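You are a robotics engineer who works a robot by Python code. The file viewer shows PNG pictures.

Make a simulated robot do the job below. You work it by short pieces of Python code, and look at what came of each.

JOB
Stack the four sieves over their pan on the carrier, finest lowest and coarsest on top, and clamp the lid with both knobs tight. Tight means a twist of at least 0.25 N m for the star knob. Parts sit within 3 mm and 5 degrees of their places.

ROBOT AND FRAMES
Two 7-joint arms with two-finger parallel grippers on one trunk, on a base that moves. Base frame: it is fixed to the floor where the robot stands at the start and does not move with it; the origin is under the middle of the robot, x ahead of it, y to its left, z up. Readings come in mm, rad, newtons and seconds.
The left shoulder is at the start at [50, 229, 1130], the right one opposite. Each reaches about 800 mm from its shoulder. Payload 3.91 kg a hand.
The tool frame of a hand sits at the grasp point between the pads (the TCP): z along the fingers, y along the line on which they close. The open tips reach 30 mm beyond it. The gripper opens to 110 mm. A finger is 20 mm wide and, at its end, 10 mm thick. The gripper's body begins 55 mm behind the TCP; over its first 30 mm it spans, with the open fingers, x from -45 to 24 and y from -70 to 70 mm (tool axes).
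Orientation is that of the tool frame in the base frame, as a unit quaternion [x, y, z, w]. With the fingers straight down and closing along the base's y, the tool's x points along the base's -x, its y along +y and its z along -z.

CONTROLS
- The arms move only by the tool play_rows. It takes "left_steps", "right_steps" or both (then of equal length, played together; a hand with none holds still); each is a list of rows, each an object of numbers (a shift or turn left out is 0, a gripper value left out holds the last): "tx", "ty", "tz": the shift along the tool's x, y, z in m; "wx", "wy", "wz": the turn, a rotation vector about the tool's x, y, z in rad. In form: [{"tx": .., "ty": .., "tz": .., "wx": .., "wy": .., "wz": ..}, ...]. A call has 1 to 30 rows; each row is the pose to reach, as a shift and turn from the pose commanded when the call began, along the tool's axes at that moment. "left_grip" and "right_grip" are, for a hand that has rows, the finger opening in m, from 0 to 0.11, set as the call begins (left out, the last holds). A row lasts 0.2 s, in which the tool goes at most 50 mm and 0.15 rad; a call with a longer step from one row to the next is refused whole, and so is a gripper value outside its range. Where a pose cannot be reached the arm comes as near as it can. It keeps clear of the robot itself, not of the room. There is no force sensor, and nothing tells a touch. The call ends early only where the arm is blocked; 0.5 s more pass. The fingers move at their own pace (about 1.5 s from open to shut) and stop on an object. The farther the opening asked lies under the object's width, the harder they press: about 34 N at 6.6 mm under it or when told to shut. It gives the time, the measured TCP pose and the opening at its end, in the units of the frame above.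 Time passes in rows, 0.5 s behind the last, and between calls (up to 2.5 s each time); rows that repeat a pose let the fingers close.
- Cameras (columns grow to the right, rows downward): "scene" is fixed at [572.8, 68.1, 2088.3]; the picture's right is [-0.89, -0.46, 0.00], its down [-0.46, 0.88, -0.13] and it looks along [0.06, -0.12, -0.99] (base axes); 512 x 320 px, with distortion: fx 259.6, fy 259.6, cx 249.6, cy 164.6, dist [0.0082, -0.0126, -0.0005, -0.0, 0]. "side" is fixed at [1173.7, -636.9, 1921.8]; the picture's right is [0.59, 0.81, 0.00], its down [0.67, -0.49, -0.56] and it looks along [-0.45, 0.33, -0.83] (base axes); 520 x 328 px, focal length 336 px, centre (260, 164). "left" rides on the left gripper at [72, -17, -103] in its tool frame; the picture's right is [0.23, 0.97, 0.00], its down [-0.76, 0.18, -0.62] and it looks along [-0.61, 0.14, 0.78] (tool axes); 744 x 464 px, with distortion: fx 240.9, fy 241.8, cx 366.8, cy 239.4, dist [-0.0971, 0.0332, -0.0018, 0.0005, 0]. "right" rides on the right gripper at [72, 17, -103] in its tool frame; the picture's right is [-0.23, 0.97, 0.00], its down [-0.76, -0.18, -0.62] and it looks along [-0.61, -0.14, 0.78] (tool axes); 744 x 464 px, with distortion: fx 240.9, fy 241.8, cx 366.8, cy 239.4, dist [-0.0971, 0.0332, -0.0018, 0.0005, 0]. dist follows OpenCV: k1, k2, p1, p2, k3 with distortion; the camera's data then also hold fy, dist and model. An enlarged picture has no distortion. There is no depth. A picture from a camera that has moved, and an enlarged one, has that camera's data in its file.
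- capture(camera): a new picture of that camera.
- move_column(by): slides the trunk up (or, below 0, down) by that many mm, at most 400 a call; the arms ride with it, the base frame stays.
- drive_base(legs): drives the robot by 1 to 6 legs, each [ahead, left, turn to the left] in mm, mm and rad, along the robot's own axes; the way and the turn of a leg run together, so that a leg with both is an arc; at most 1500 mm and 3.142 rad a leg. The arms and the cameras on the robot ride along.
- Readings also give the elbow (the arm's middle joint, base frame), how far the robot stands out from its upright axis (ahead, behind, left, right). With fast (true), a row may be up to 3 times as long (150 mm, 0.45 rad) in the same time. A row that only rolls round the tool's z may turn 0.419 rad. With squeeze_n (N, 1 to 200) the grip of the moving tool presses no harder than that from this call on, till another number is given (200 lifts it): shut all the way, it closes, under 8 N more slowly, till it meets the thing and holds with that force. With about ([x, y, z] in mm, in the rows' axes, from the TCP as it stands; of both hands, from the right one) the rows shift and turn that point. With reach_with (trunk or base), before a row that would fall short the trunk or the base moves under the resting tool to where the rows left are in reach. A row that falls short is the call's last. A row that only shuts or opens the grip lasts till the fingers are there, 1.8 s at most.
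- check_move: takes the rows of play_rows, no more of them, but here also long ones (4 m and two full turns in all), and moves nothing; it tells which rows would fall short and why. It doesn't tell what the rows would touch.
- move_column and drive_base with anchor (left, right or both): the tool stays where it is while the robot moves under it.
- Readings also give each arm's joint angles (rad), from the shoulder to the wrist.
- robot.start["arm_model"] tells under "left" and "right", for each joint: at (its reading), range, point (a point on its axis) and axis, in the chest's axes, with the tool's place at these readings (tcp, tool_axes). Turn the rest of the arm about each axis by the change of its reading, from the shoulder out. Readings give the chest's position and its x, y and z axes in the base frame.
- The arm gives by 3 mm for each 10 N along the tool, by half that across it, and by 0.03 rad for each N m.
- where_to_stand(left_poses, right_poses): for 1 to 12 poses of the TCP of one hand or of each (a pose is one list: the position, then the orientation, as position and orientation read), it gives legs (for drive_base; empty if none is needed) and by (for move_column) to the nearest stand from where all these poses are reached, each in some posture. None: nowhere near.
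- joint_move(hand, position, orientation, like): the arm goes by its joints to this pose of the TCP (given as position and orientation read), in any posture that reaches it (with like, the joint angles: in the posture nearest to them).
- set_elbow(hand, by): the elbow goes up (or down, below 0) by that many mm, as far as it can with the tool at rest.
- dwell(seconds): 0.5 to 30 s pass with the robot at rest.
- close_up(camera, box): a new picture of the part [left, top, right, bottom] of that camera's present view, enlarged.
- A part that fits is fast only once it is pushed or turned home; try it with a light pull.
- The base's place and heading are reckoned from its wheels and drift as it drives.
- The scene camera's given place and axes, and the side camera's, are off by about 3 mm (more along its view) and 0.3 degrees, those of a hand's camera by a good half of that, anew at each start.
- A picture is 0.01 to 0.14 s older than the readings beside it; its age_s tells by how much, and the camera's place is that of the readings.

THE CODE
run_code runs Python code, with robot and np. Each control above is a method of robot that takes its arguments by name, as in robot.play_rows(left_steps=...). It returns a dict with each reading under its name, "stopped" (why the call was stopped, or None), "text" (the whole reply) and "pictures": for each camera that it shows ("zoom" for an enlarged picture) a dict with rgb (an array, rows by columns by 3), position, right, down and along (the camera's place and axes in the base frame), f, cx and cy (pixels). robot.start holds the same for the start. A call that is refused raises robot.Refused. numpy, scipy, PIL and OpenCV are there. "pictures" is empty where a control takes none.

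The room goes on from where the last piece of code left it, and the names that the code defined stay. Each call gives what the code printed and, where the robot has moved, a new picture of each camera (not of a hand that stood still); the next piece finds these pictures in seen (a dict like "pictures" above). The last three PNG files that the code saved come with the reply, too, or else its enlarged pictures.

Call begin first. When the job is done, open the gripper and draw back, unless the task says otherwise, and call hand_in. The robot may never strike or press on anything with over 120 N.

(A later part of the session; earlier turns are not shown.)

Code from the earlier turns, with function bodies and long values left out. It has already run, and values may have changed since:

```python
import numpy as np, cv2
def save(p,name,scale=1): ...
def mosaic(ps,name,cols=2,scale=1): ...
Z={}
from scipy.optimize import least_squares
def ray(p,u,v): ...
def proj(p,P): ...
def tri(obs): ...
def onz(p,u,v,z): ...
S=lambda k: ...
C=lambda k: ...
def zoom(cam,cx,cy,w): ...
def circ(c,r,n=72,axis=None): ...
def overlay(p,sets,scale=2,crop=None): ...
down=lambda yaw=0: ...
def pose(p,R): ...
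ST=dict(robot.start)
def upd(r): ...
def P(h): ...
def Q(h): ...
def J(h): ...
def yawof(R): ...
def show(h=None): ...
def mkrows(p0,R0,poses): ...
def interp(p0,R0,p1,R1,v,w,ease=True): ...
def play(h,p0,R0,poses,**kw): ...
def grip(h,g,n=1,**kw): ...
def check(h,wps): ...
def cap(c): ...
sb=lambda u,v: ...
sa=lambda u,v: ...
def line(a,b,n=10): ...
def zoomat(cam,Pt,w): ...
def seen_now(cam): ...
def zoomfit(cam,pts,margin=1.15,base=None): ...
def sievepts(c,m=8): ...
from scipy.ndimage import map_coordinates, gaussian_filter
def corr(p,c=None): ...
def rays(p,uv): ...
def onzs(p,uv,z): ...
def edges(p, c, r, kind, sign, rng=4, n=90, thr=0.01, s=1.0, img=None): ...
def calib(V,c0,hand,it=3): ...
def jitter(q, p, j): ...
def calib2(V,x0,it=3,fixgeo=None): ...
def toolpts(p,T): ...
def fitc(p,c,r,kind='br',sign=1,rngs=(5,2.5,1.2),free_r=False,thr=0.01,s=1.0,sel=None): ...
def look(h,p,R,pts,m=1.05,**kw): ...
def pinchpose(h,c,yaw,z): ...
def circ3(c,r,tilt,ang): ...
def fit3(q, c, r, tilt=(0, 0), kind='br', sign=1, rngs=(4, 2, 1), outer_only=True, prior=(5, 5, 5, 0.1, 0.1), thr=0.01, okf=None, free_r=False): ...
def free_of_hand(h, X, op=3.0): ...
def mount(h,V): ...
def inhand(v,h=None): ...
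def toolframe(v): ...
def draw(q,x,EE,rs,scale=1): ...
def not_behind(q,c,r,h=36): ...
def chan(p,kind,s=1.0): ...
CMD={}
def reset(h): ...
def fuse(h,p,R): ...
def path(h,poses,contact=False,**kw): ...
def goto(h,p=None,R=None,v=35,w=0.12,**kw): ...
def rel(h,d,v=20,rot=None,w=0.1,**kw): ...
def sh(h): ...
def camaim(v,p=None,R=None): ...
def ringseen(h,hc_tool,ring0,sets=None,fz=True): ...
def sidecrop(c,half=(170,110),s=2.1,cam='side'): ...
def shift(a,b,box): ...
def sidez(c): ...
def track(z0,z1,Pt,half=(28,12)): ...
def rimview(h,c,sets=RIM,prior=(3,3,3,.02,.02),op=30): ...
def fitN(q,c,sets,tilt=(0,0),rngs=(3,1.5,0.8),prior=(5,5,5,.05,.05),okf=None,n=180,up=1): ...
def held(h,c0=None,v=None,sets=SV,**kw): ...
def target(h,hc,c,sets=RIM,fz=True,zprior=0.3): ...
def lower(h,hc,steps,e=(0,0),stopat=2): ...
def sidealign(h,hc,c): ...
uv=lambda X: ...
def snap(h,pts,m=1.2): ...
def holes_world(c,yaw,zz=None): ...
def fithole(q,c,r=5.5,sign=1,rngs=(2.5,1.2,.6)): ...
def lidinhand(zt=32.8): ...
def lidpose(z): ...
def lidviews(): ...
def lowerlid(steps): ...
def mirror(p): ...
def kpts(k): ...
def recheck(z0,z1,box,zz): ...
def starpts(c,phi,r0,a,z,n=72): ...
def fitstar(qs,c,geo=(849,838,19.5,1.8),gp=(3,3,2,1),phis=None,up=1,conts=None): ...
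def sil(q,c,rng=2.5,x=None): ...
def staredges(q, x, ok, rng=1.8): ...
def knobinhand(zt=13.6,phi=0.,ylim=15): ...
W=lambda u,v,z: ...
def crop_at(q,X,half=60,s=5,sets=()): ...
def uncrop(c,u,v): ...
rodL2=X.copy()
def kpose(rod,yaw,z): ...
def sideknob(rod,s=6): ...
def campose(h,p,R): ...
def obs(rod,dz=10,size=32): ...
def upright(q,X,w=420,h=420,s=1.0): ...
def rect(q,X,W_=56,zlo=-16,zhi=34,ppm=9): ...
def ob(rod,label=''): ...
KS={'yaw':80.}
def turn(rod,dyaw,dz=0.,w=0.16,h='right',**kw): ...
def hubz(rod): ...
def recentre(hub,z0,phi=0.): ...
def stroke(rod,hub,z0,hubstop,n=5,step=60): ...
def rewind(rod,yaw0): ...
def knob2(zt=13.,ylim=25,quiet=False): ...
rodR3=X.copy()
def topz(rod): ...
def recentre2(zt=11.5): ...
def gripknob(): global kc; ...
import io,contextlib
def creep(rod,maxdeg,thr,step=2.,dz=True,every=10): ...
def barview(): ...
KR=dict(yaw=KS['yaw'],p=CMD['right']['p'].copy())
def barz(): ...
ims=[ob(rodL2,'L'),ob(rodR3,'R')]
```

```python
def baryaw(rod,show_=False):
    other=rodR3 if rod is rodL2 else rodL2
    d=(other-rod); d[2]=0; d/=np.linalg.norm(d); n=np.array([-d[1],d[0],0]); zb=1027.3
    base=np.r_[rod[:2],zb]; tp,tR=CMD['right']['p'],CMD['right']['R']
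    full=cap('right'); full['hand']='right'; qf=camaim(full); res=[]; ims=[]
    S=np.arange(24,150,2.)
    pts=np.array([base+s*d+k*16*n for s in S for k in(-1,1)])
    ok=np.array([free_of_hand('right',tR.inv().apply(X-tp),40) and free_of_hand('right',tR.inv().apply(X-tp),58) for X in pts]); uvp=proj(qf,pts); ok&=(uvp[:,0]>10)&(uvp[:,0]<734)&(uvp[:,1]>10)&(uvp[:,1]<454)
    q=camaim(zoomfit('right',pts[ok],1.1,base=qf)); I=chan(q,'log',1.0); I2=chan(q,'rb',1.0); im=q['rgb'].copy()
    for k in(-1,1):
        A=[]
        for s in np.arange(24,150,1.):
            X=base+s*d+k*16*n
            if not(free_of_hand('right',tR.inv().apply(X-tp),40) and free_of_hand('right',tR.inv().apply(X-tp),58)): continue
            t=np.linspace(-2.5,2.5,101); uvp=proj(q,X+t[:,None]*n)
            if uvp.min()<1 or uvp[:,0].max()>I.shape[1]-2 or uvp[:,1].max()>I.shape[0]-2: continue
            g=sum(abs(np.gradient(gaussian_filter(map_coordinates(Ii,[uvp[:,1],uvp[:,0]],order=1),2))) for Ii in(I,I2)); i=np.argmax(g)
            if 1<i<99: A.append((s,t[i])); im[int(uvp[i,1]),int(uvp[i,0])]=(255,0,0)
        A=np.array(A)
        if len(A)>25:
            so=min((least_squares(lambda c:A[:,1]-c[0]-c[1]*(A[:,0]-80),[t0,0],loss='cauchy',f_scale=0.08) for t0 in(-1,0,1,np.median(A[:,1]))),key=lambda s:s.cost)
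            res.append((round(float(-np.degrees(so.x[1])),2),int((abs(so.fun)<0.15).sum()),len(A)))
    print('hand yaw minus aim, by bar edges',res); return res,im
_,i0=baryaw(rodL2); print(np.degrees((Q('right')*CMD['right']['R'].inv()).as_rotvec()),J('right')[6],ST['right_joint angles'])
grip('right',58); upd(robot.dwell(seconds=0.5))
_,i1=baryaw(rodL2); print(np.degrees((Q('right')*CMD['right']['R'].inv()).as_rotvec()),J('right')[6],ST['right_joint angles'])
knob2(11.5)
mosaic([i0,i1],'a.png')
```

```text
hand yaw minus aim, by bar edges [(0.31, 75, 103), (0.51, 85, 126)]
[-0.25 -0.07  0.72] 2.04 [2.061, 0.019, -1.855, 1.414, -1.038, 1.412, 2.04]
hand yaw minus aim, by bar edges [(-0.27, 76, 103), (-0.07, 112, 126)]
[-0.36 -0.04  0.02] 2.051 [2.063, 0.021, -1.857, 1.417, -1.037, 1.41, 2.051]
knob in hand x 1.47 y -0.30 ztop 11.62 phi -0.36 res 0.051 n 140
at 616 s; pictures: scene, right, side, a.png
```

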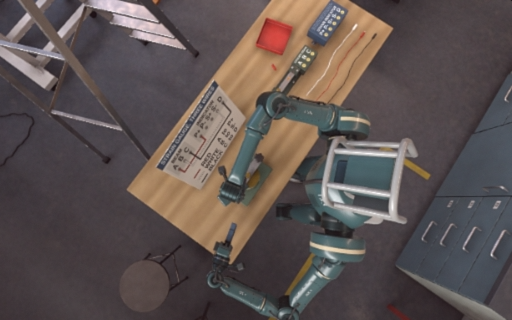

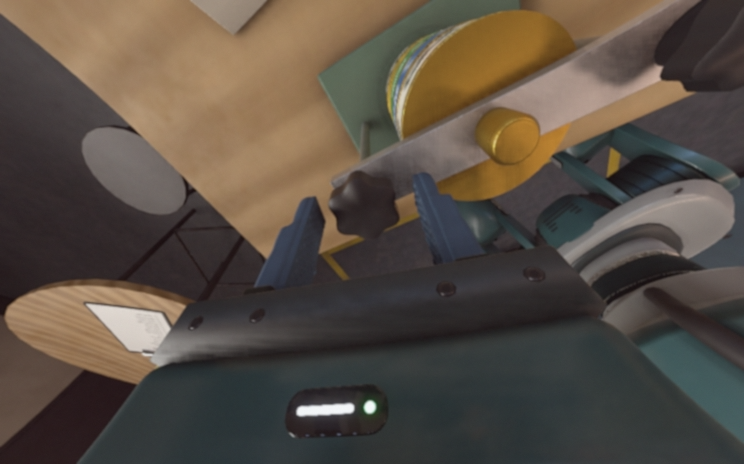

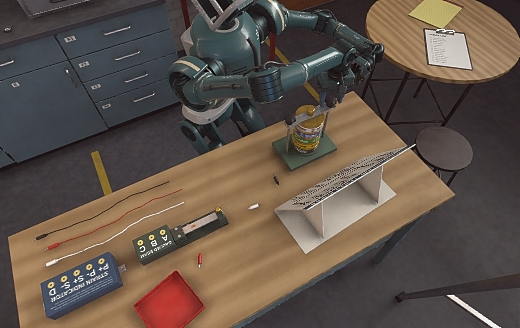

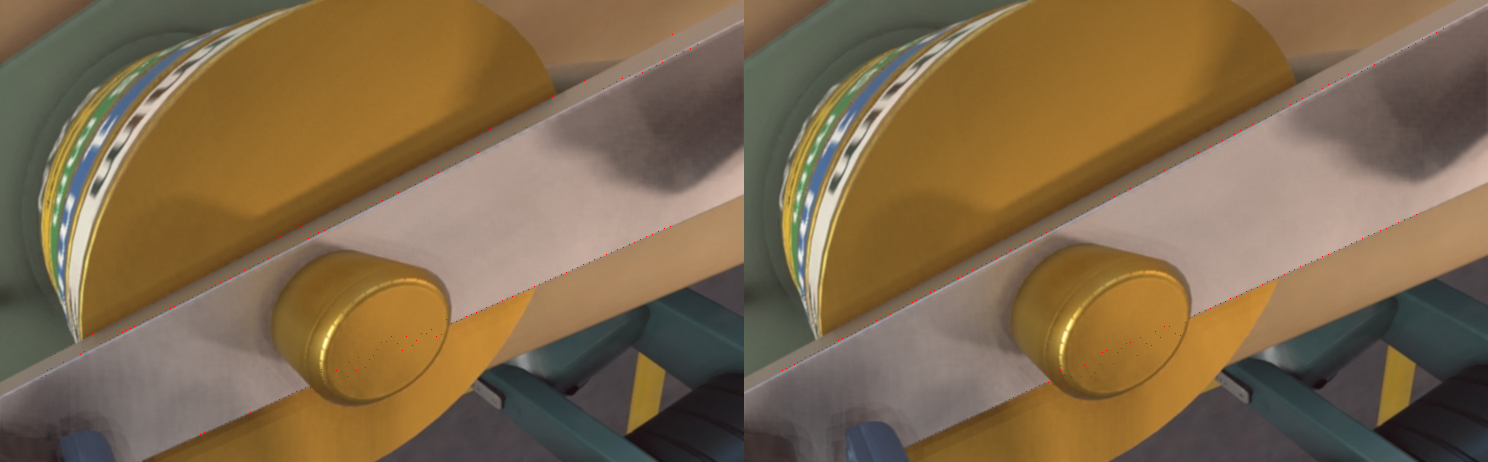

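```python
KL=dict(yaw=KS['yaw']+0.36,p=CMD['right']['p'].copy())
def hop(rod,yaw,z):
    rel('right',[0,0,1118-CMD['right']['p'][2]],v=12)
    while abs(yaw-KS['yaw'])>1e-3:
        with contextlib.redirect_stdout(io.StringIO()): turn(rod,float(np.clip(yaw-KS['yaw'],-120,120)),0,w=0.25,contact=False)
    goto('right',np.r_[rod[:2],1118],down(yaw),v=25); goto('right',np.r_[rod[:2],1085],down(yaw),v=10); goto('right',np.r_[rod[:2],z],down(yaw),v=5); sh('right'); print(J('right'))
def windup(rod):
    a,_=baryaw(rod); j0=J('right')[6]; l0=np.degrees((Q('right')*CMD['right']['R'].inv()).as_rotvec())[2]
    grip('right',58); upd(robot.dwell(seconds=0.5))
    b,_=baryaw(rod); j1=J('right')[6]; l1=np.degrees((Q('right')*CMD['right']['R'].inv()).as_rotvec())[2]
    d=[x[0]-y[0] for x,y in zip(a,b)]
    print('spring-back deg: camera',np.round(d,2),'joint %.2f reading %.2f'%(np.degrees(j1-j0),l0-l1),'-> %.2f N m'%(np.radians(np.mean(d))/0.03))
hop(rodR3,KR['yaw']+0.6+120,1066.3)
recentre2(); gripknob(); y0=KS['yaw']
tot,log=creep(rodR3,180,0.95,step=3)
knob2(11.5,15); print(KS)
windup(rodR3)
mosaic([i[270:] for i in (ob(rodL2,'L'),ob(rodR3,'R'))],'a.png',2,1.5)
```

```text
right aim [ 617.15  -97.36 1066.12] read-aim [-1.65  0.36 -0.52] ypr [-25.35  -0.05  -0.01] drot [-0.13 -0.16  0.28] open 57.6
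[ 1.8   0.57 -1.47  2.08 -1.29  1.67 -0.79]
knob in hand x -0.04 y 0.68 ztop 10.08 phi -0.04 res 0.052 n 146
knob in hand x 0.65 y -0.02 ztop 11.03 phi -0.07 res 0.054 n 146
knob in hand x 0.51 y 0.38 ztop 11.21 phi -0.09 res 0.044 n 84
grip 38.3 axis in hand [0.11 0.28]
turned 105 lags [0.51, 0.54, 0.42, 0.41, 0.62, 0.21, 0.49, 0.46, 0.44, 0.36, 0.39, 0.46, 0.38, 0.64, 0.59, 0.47, 0.68, 0.67, 0.5, 0.33, 0.82, 0.66, 0.66, 0.74, 0.41, 0.89, 0.86, 0.9, 0.94, 0.89, 0.91, 0.72, 0.85, 0.77, 0.96] open 38.3 38.3 read-aim [ 0.9  -1.65 -0.7 ]
knob in hand x 0.50 y 0.41 ztop 11.28 phi -0.20 res 0.046 n 84
{'yaw': np.float64(-130.3881453261607)}
hand yaw minus aim, by bar edges [(1.14, 75, 90), (1.21, 92, 123)]
hand yaw minus aim, by bar edges [(-0.09, 74, 90), (0.02, 91, 123)]
spring-back deg: camera [1.23 1.19] joint 0.80 reading 1.02 -> 0.70 N m
at 647 s; pictures: scene, right, side, a.png
```

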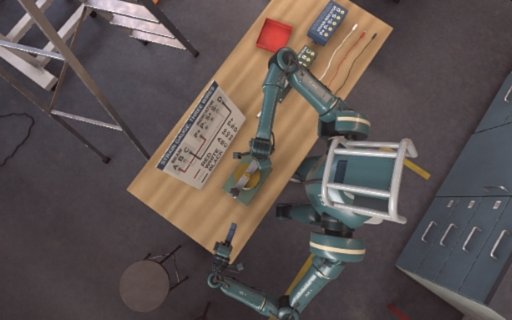

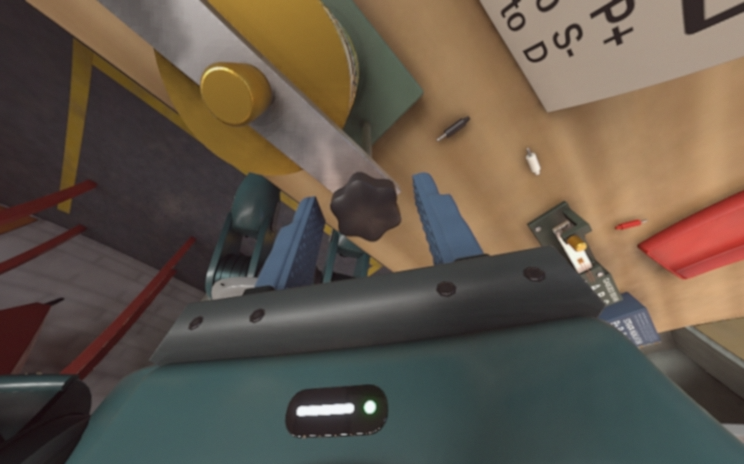

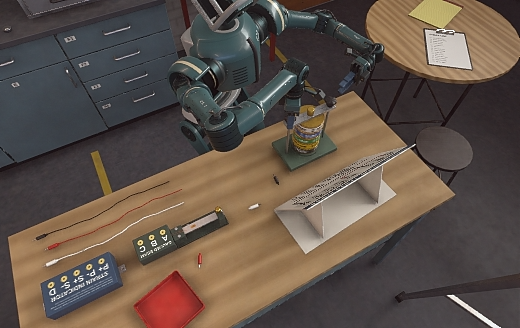

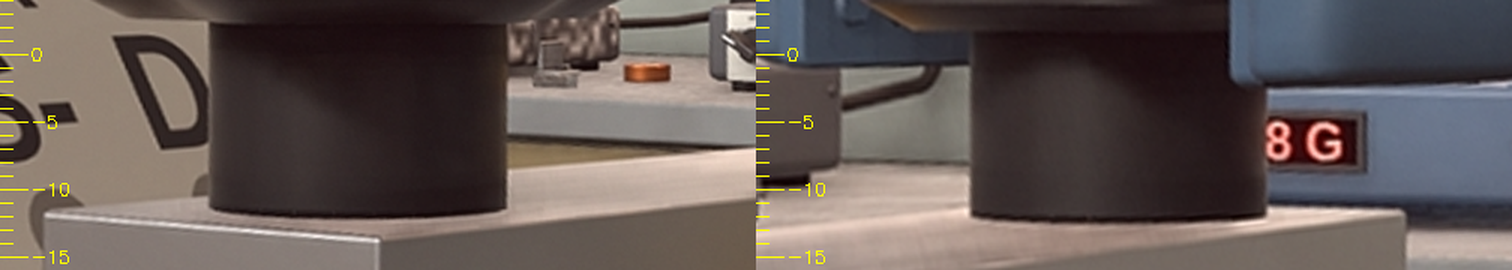

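```python
KR=dict(yaw=KS['yaw']+1.3)
hop(rodL2,KL['yaw']+120,1066.3)
recentre2(); base=np.degrees((Q('right')*CMD['right']['R'].inv()).as_rotvec())[2]; print('base lag',base); baryaw(rodL2)
gripknob(); y0=KS['yaw']
tot,log=creep(rodL2,120,1.0,step=3)
knob2(11.5,15); print(KS)
windup(rodL2)
mosaic([i[270:] for i in (ob(rodL2,'L'),ob(rodR3,'R'))],'a.png',2,1.5)
```

```text
right aim [ 640.83   70.74 1066.33] read-aim [-0.33 -0.14  0.07] ypr [-82.27  -0.02   0.01] drot [-0.06 -0.07 -0.03] open 57.4
[ 1.85  0.05 -1.59  1.41 -1.29  1.61  0.03]
knob in hand x 0.59 y -0.31 ztop 11.19 phi 0.08 res 0.050 n 146
knob in hand x 1.04 y 0.46 ztop 10.81 phi 0.01 res 0.057 n 146
knob in hand x 0.12 y 0.81 ztop 11.91 phi 0.12 res 0.060 n 146
base lag 0.05454247786929803
hand yaw minus aim, by bar edges [(0.18, 45, 50), (0.15, 40, 48)]
knob in hand x -0.05 y 0.40 ztop 12.20 phi -0.21 res 0.039 n 84
grip 38.3 axis in hand [-0.45  0.3 ]
turned 42 lags [0.7, 0.86, 0.78, 0.79, 0.87, 0.94, 0.76, 0.92, 0.96, 0.91, 0.6, 0.77, 0.94, 1.07] open 38.3 38.3 read-aim [-0.32 -0.38 -0.24]
knob in hand x -0.11 y 0.41 ztop 12.35 phi -0.26 res 0.045 n 84
{'yaw': np.float64(-124.35093273365652)}
hand yaw minus aim, by bar edges [(1.44, 35, 45)]
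hand yaw minus aim, by bar edges [(0.31, 33, 45)]
spring-back deg: camera [1.13] joint 1.09 reading 1.18 -> 0.66 N m
at 663 s; pictures: scene, right, side, a.png
```

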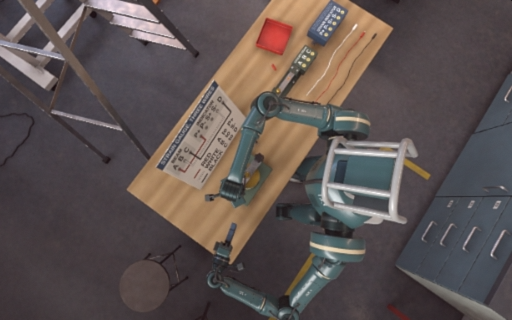

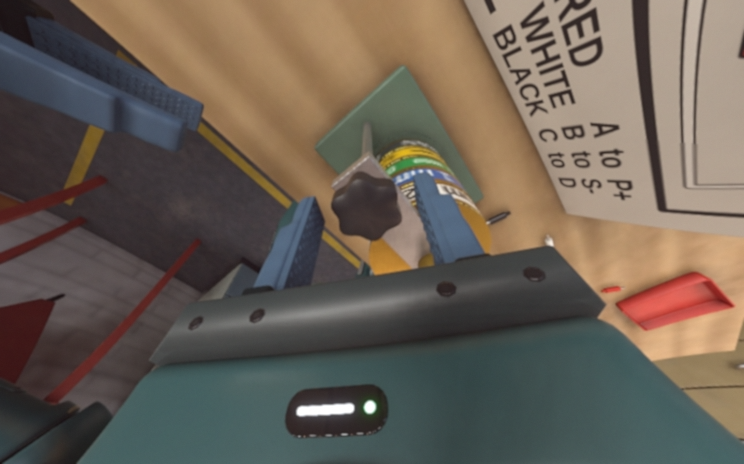

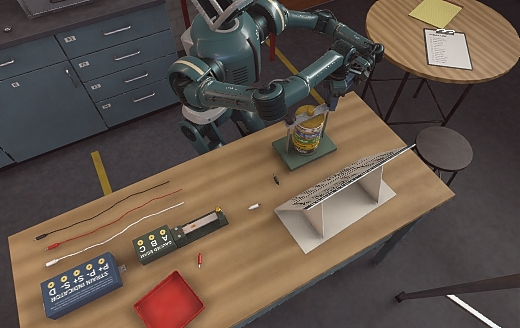

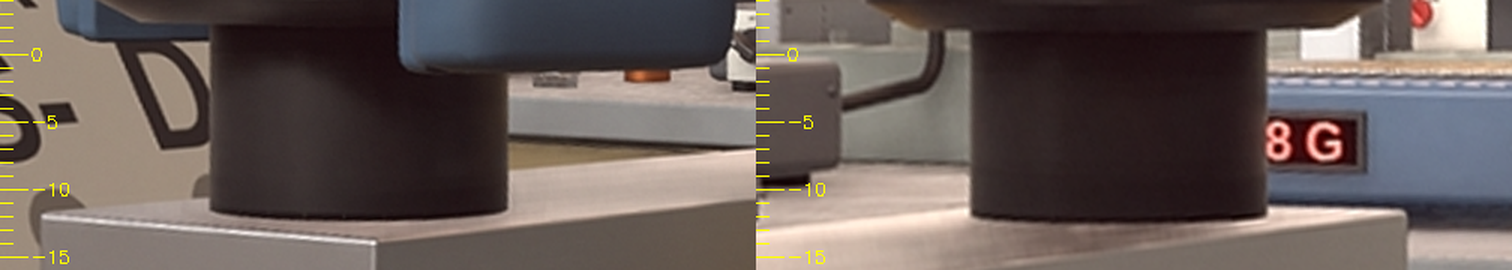

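```python
KL=dict(yaw=KS['yaw']+1.3)
hop(rodR3,KR['yaw'],1066.0)
recentre2(); baryaw(rodR3); gripknob()
tot,log=creep(rodR3,6,1.3,step=2)
knob2(11.5,15)
windup(rodR3)
rel('right',[0,0,60],v=12); sh('right')
```

```text
right aim [ 617.52  -97.64 1065.75] read-aim [-0.62 -0.46 -0.75] ypr [-129.09   -0.03   -0.01] drot [-0.08  0.18  0.01] open 58.0
[ 1.95  0.58 -1.62  2.07 -1.21  1.56  0.98]
knob in hand x 0.35 y 1.31 ztop 10.76 phi 0.51 res 0.054 n 146
knob in hand x -0.18 y 0.07 ztop 11.55 phi 0.06 res 0.067 n 146
hand yaw minus aim, by bar edges [(-0.0, 73, 88), (0.14, 89, 120)]
knob in hand x -0.18 y 0.41 ztop 11.52 phi -0.04 res 0.049 n 84
grip 38.2 axis in hand [-0.58  0.31]
turned 6 lags [1.04, 0.99, 0.88] open 38.2 38.2 read-aim [-1.52  1.79 -0.06]
knob in hand x -0.19 y 0.39 ztop 11.51 phi -0.08 res 0.047 n 84
hand yaw minus aim, by bar edges [(1.0, 86, 100), (0.77, 72, 126)]
hand yaw minus aim, by bar edges [(-0.12, 100, 100), (0.04, 91, 126)]
spring-back deg: camera [1.12 0.73] joint 1.03 reading 0.98 -> 0.54 N m
right aim [ 618.1   -97.76 1126.61] read-aim [-0.6   1.16  0.39] ypr [-135.61   -0.01   -0.01] drot [-0.04  0.09 -0.08] open 57.5
at 676 s; pictures: scene, right, side, 1383_zoom.png, 1385_zoom.png, 1389_zoom.png
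```

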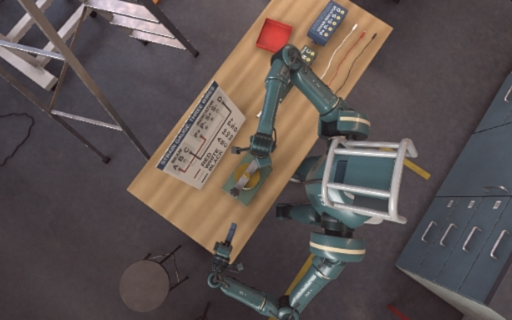

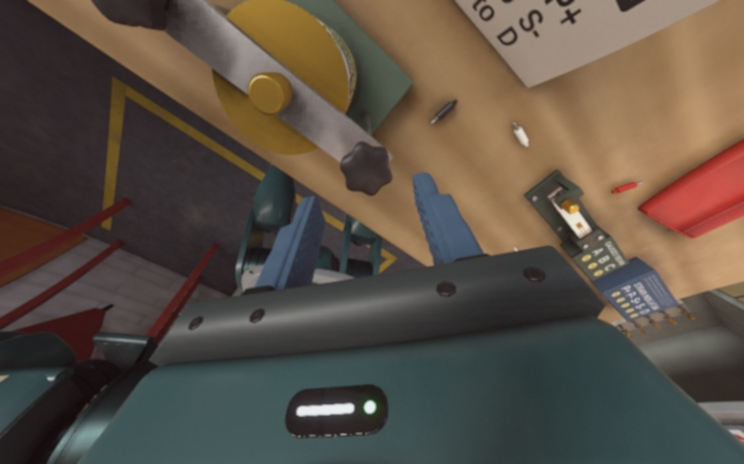

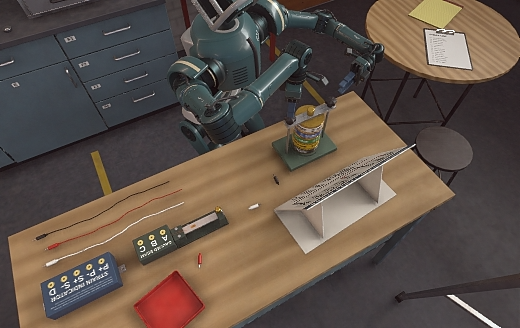

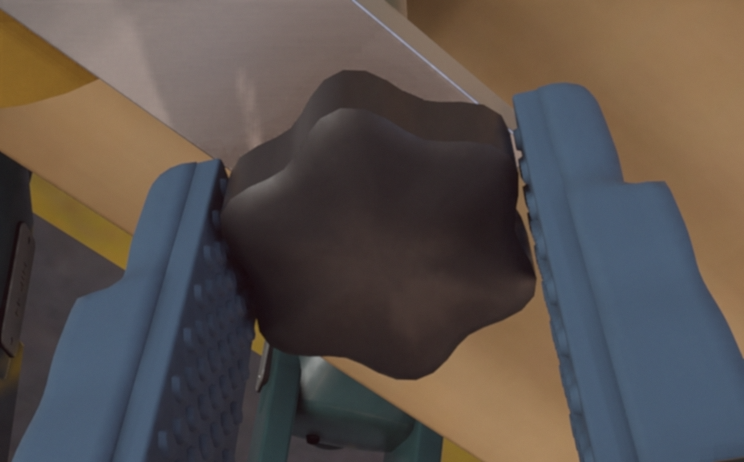

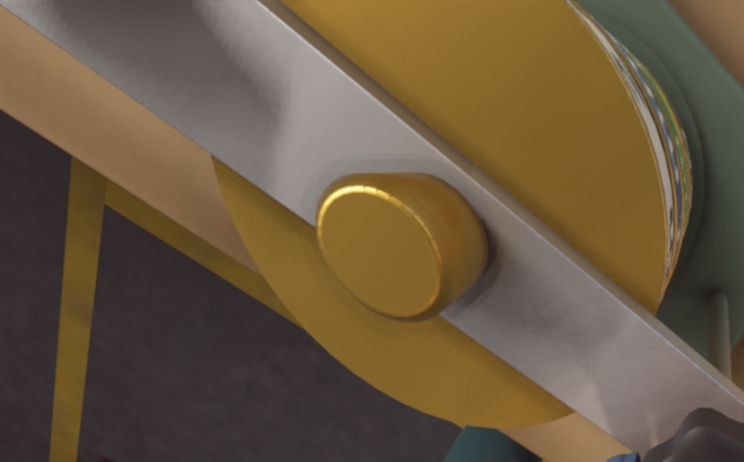

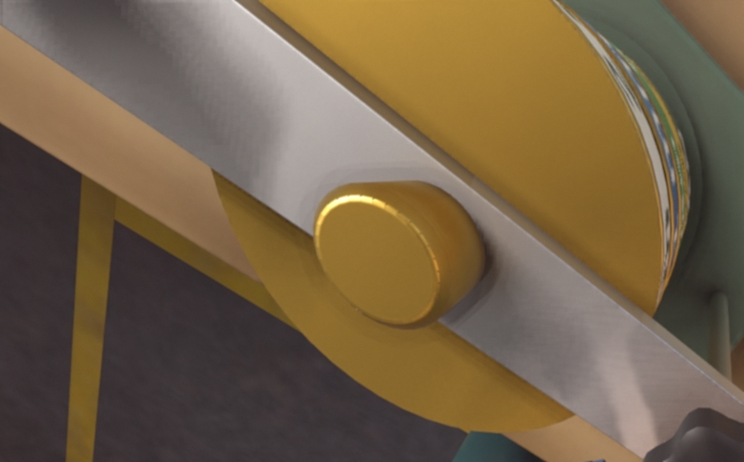

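```python
goto('right',W(640,-330,1110),down(-60),v=30,grip=110)
axis=np.array([629.3,-13.3,940.])
full=cap('left'); full['hand']='left'
q=camaim(zoomfit('left',np.vstack([circ(axis+[0,0,z],75,12) for z in(-95,125)]),1.0))
def rect2(q,X,W_=220,zlo=-110,zhi=130,ppm=4):
    X=np.array(X,float); d=X-q['position']; d[2]=0; d/=np.linalg.norm(d); rgt=np.array([d[1],-d[0],0])
    a=(np.arange(W_*ppm)-W_*ppm/2)/ppm; b=zhi-np.arange((zhi-zlo)*ppm)/ppm
    A,B=np.meshgrid(a,b); Pn=X+A.reshape(-1,1)*rgt+B.reshape(-1,1)*np.array([0,0,1.])
    uvp=proj(q,Pn).astype(np.float32).reshape(A.shape+(2,))
    im=cv2.remap(q['rgb'],uvp[...,0],uvp[...,1],cv2.INTER_CUBIC)
    for s in(-1,1): cv2.line(im,(int((W_/2+s*55)*ppm),0),(int((W_/2+s*55)*ppm),im.shape[0]),(0,255,255),1)
    return im
save(rect2(q,axis),'a.png')
c=CMD['left']; goto('left',c['p']-c['R'].apply([0,0,70])+[0,20,30],v=20,grip=110); sh('left')
upd(robot.dwell(seconds=2))
z1=zoom('side',305,140,120)
print('carrier moved mm',recheck(Z['side','carrier'],z1,[170,260,240,315],850),recheck(Z['side','carrier'],z1,[370,175,420,225],850))
save(z1,'b.png',2)
s0=robot.start['pictures']['side']['rgb']; s1=cap('side')['rgb']
mosaic([s0[80:,:460],s1[80:,:460]],'c.png',1,2)
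show()
```

```text
left aim [ 570.03  301.25 1049.76] read-aim [-0.73 -0.35  1.44] ypr [  8.63   3.13 -75.51] drot [ 0.01 -0.12 -0.07] open 109.7
carrier moved mm [-0.25  0.07  0.  ] [-0.06 -0.44  0.  ]
left [ 569.2  300.7 1050.9] ypr [  8.65   3.08 -75.51] open 109.7 J [ 0.91  1.03 -0.72  1.28 -0.61  1.76 -2.98] elb [ 262.5  374.8 1059.8]
right [ 589.6 -411.8 1111.6] ypr [-60.26   0.04  -0.16] open 109.7 J [ 1.69  1.78 -0.99  2.42 -1.02  2.03 -0.96] elb [ 462.8 -645.6 1157.4]
t 682.6 base [264.6, -149.3, 0.382] out [538.0, 295.0, 556.0, 602.0] chest [265.1, -146.8, 1153.5] [-373.0, 130.0]
at 683 s; pictures: scene, right, left, side, a.png, b.png, c.png
```

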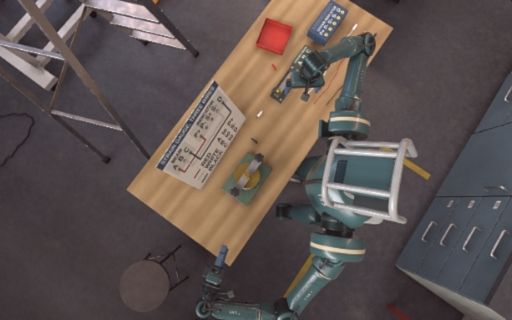

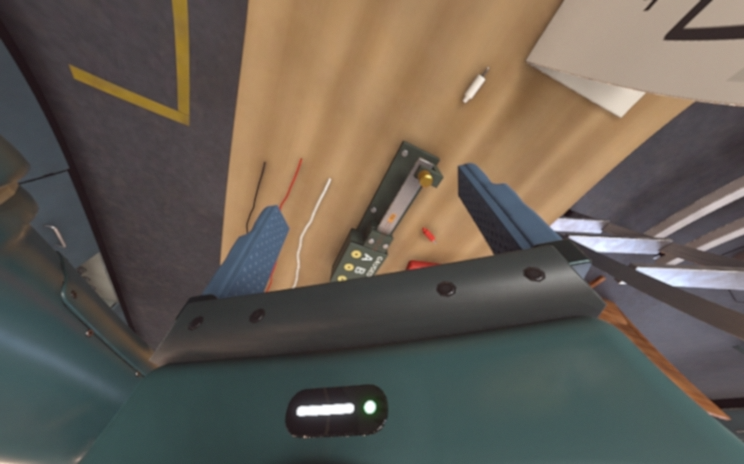

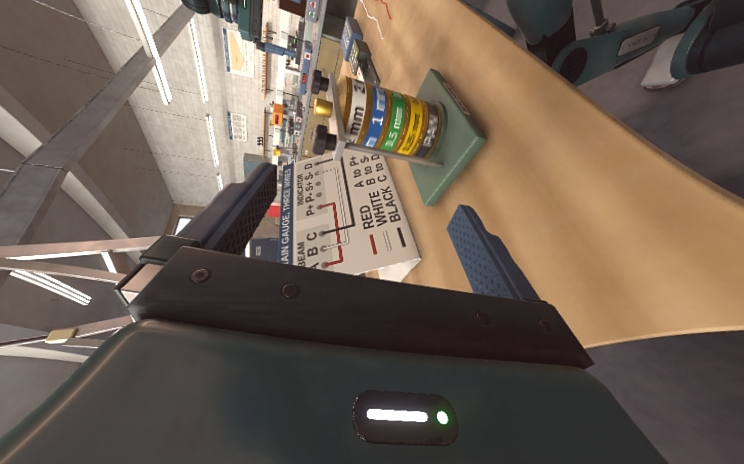

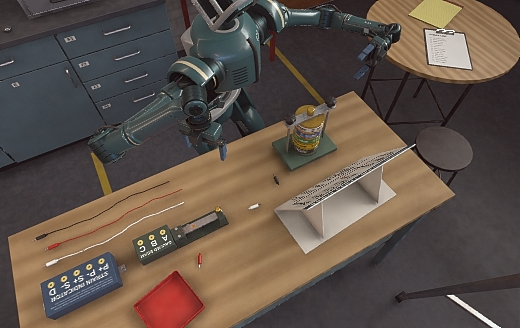

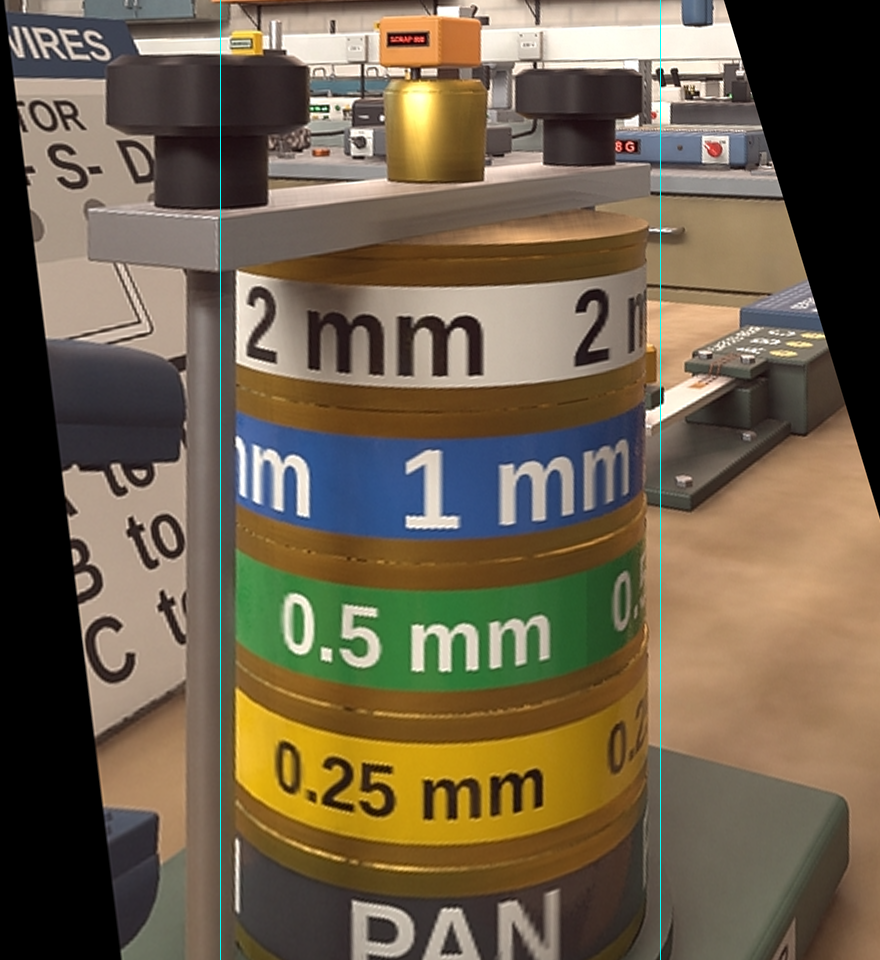

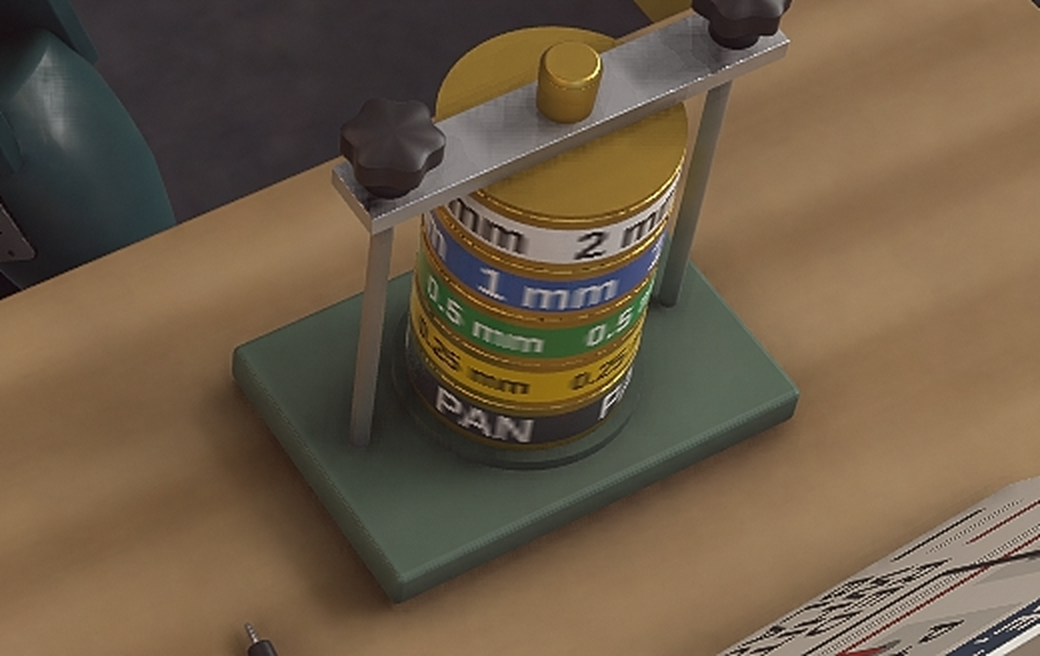

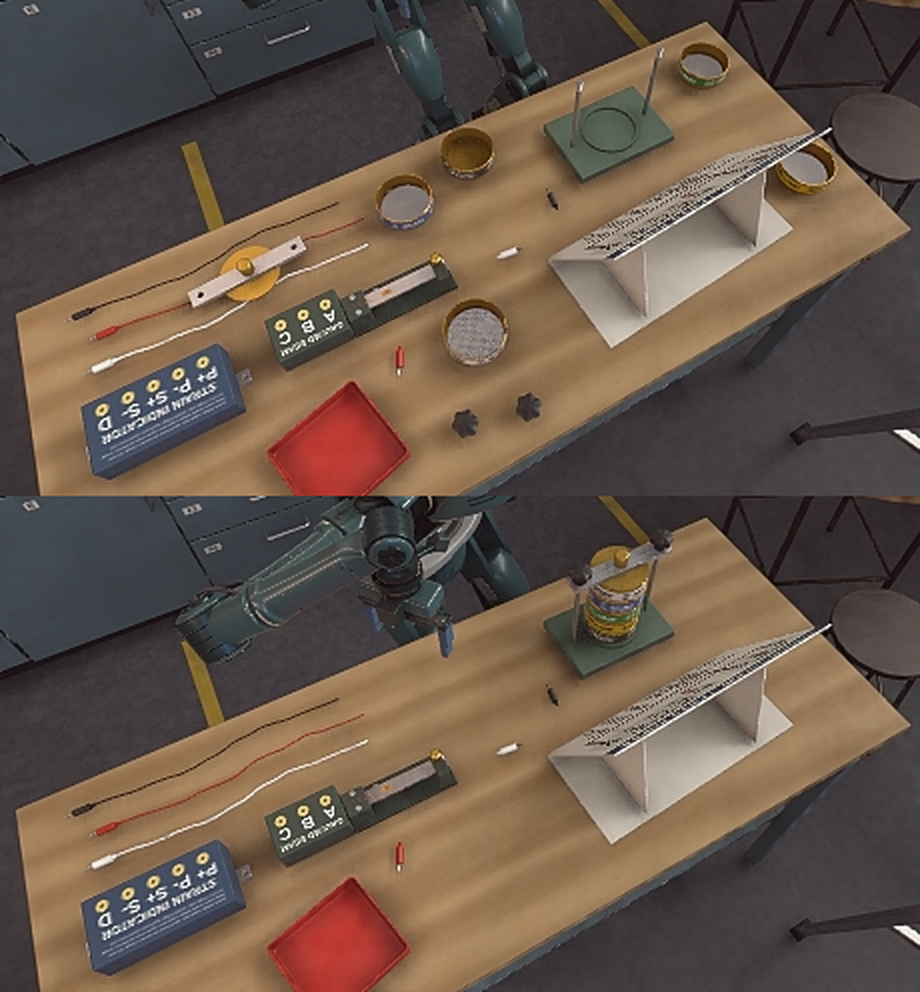

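Request:
hand_in()

```text
Handed in.
```

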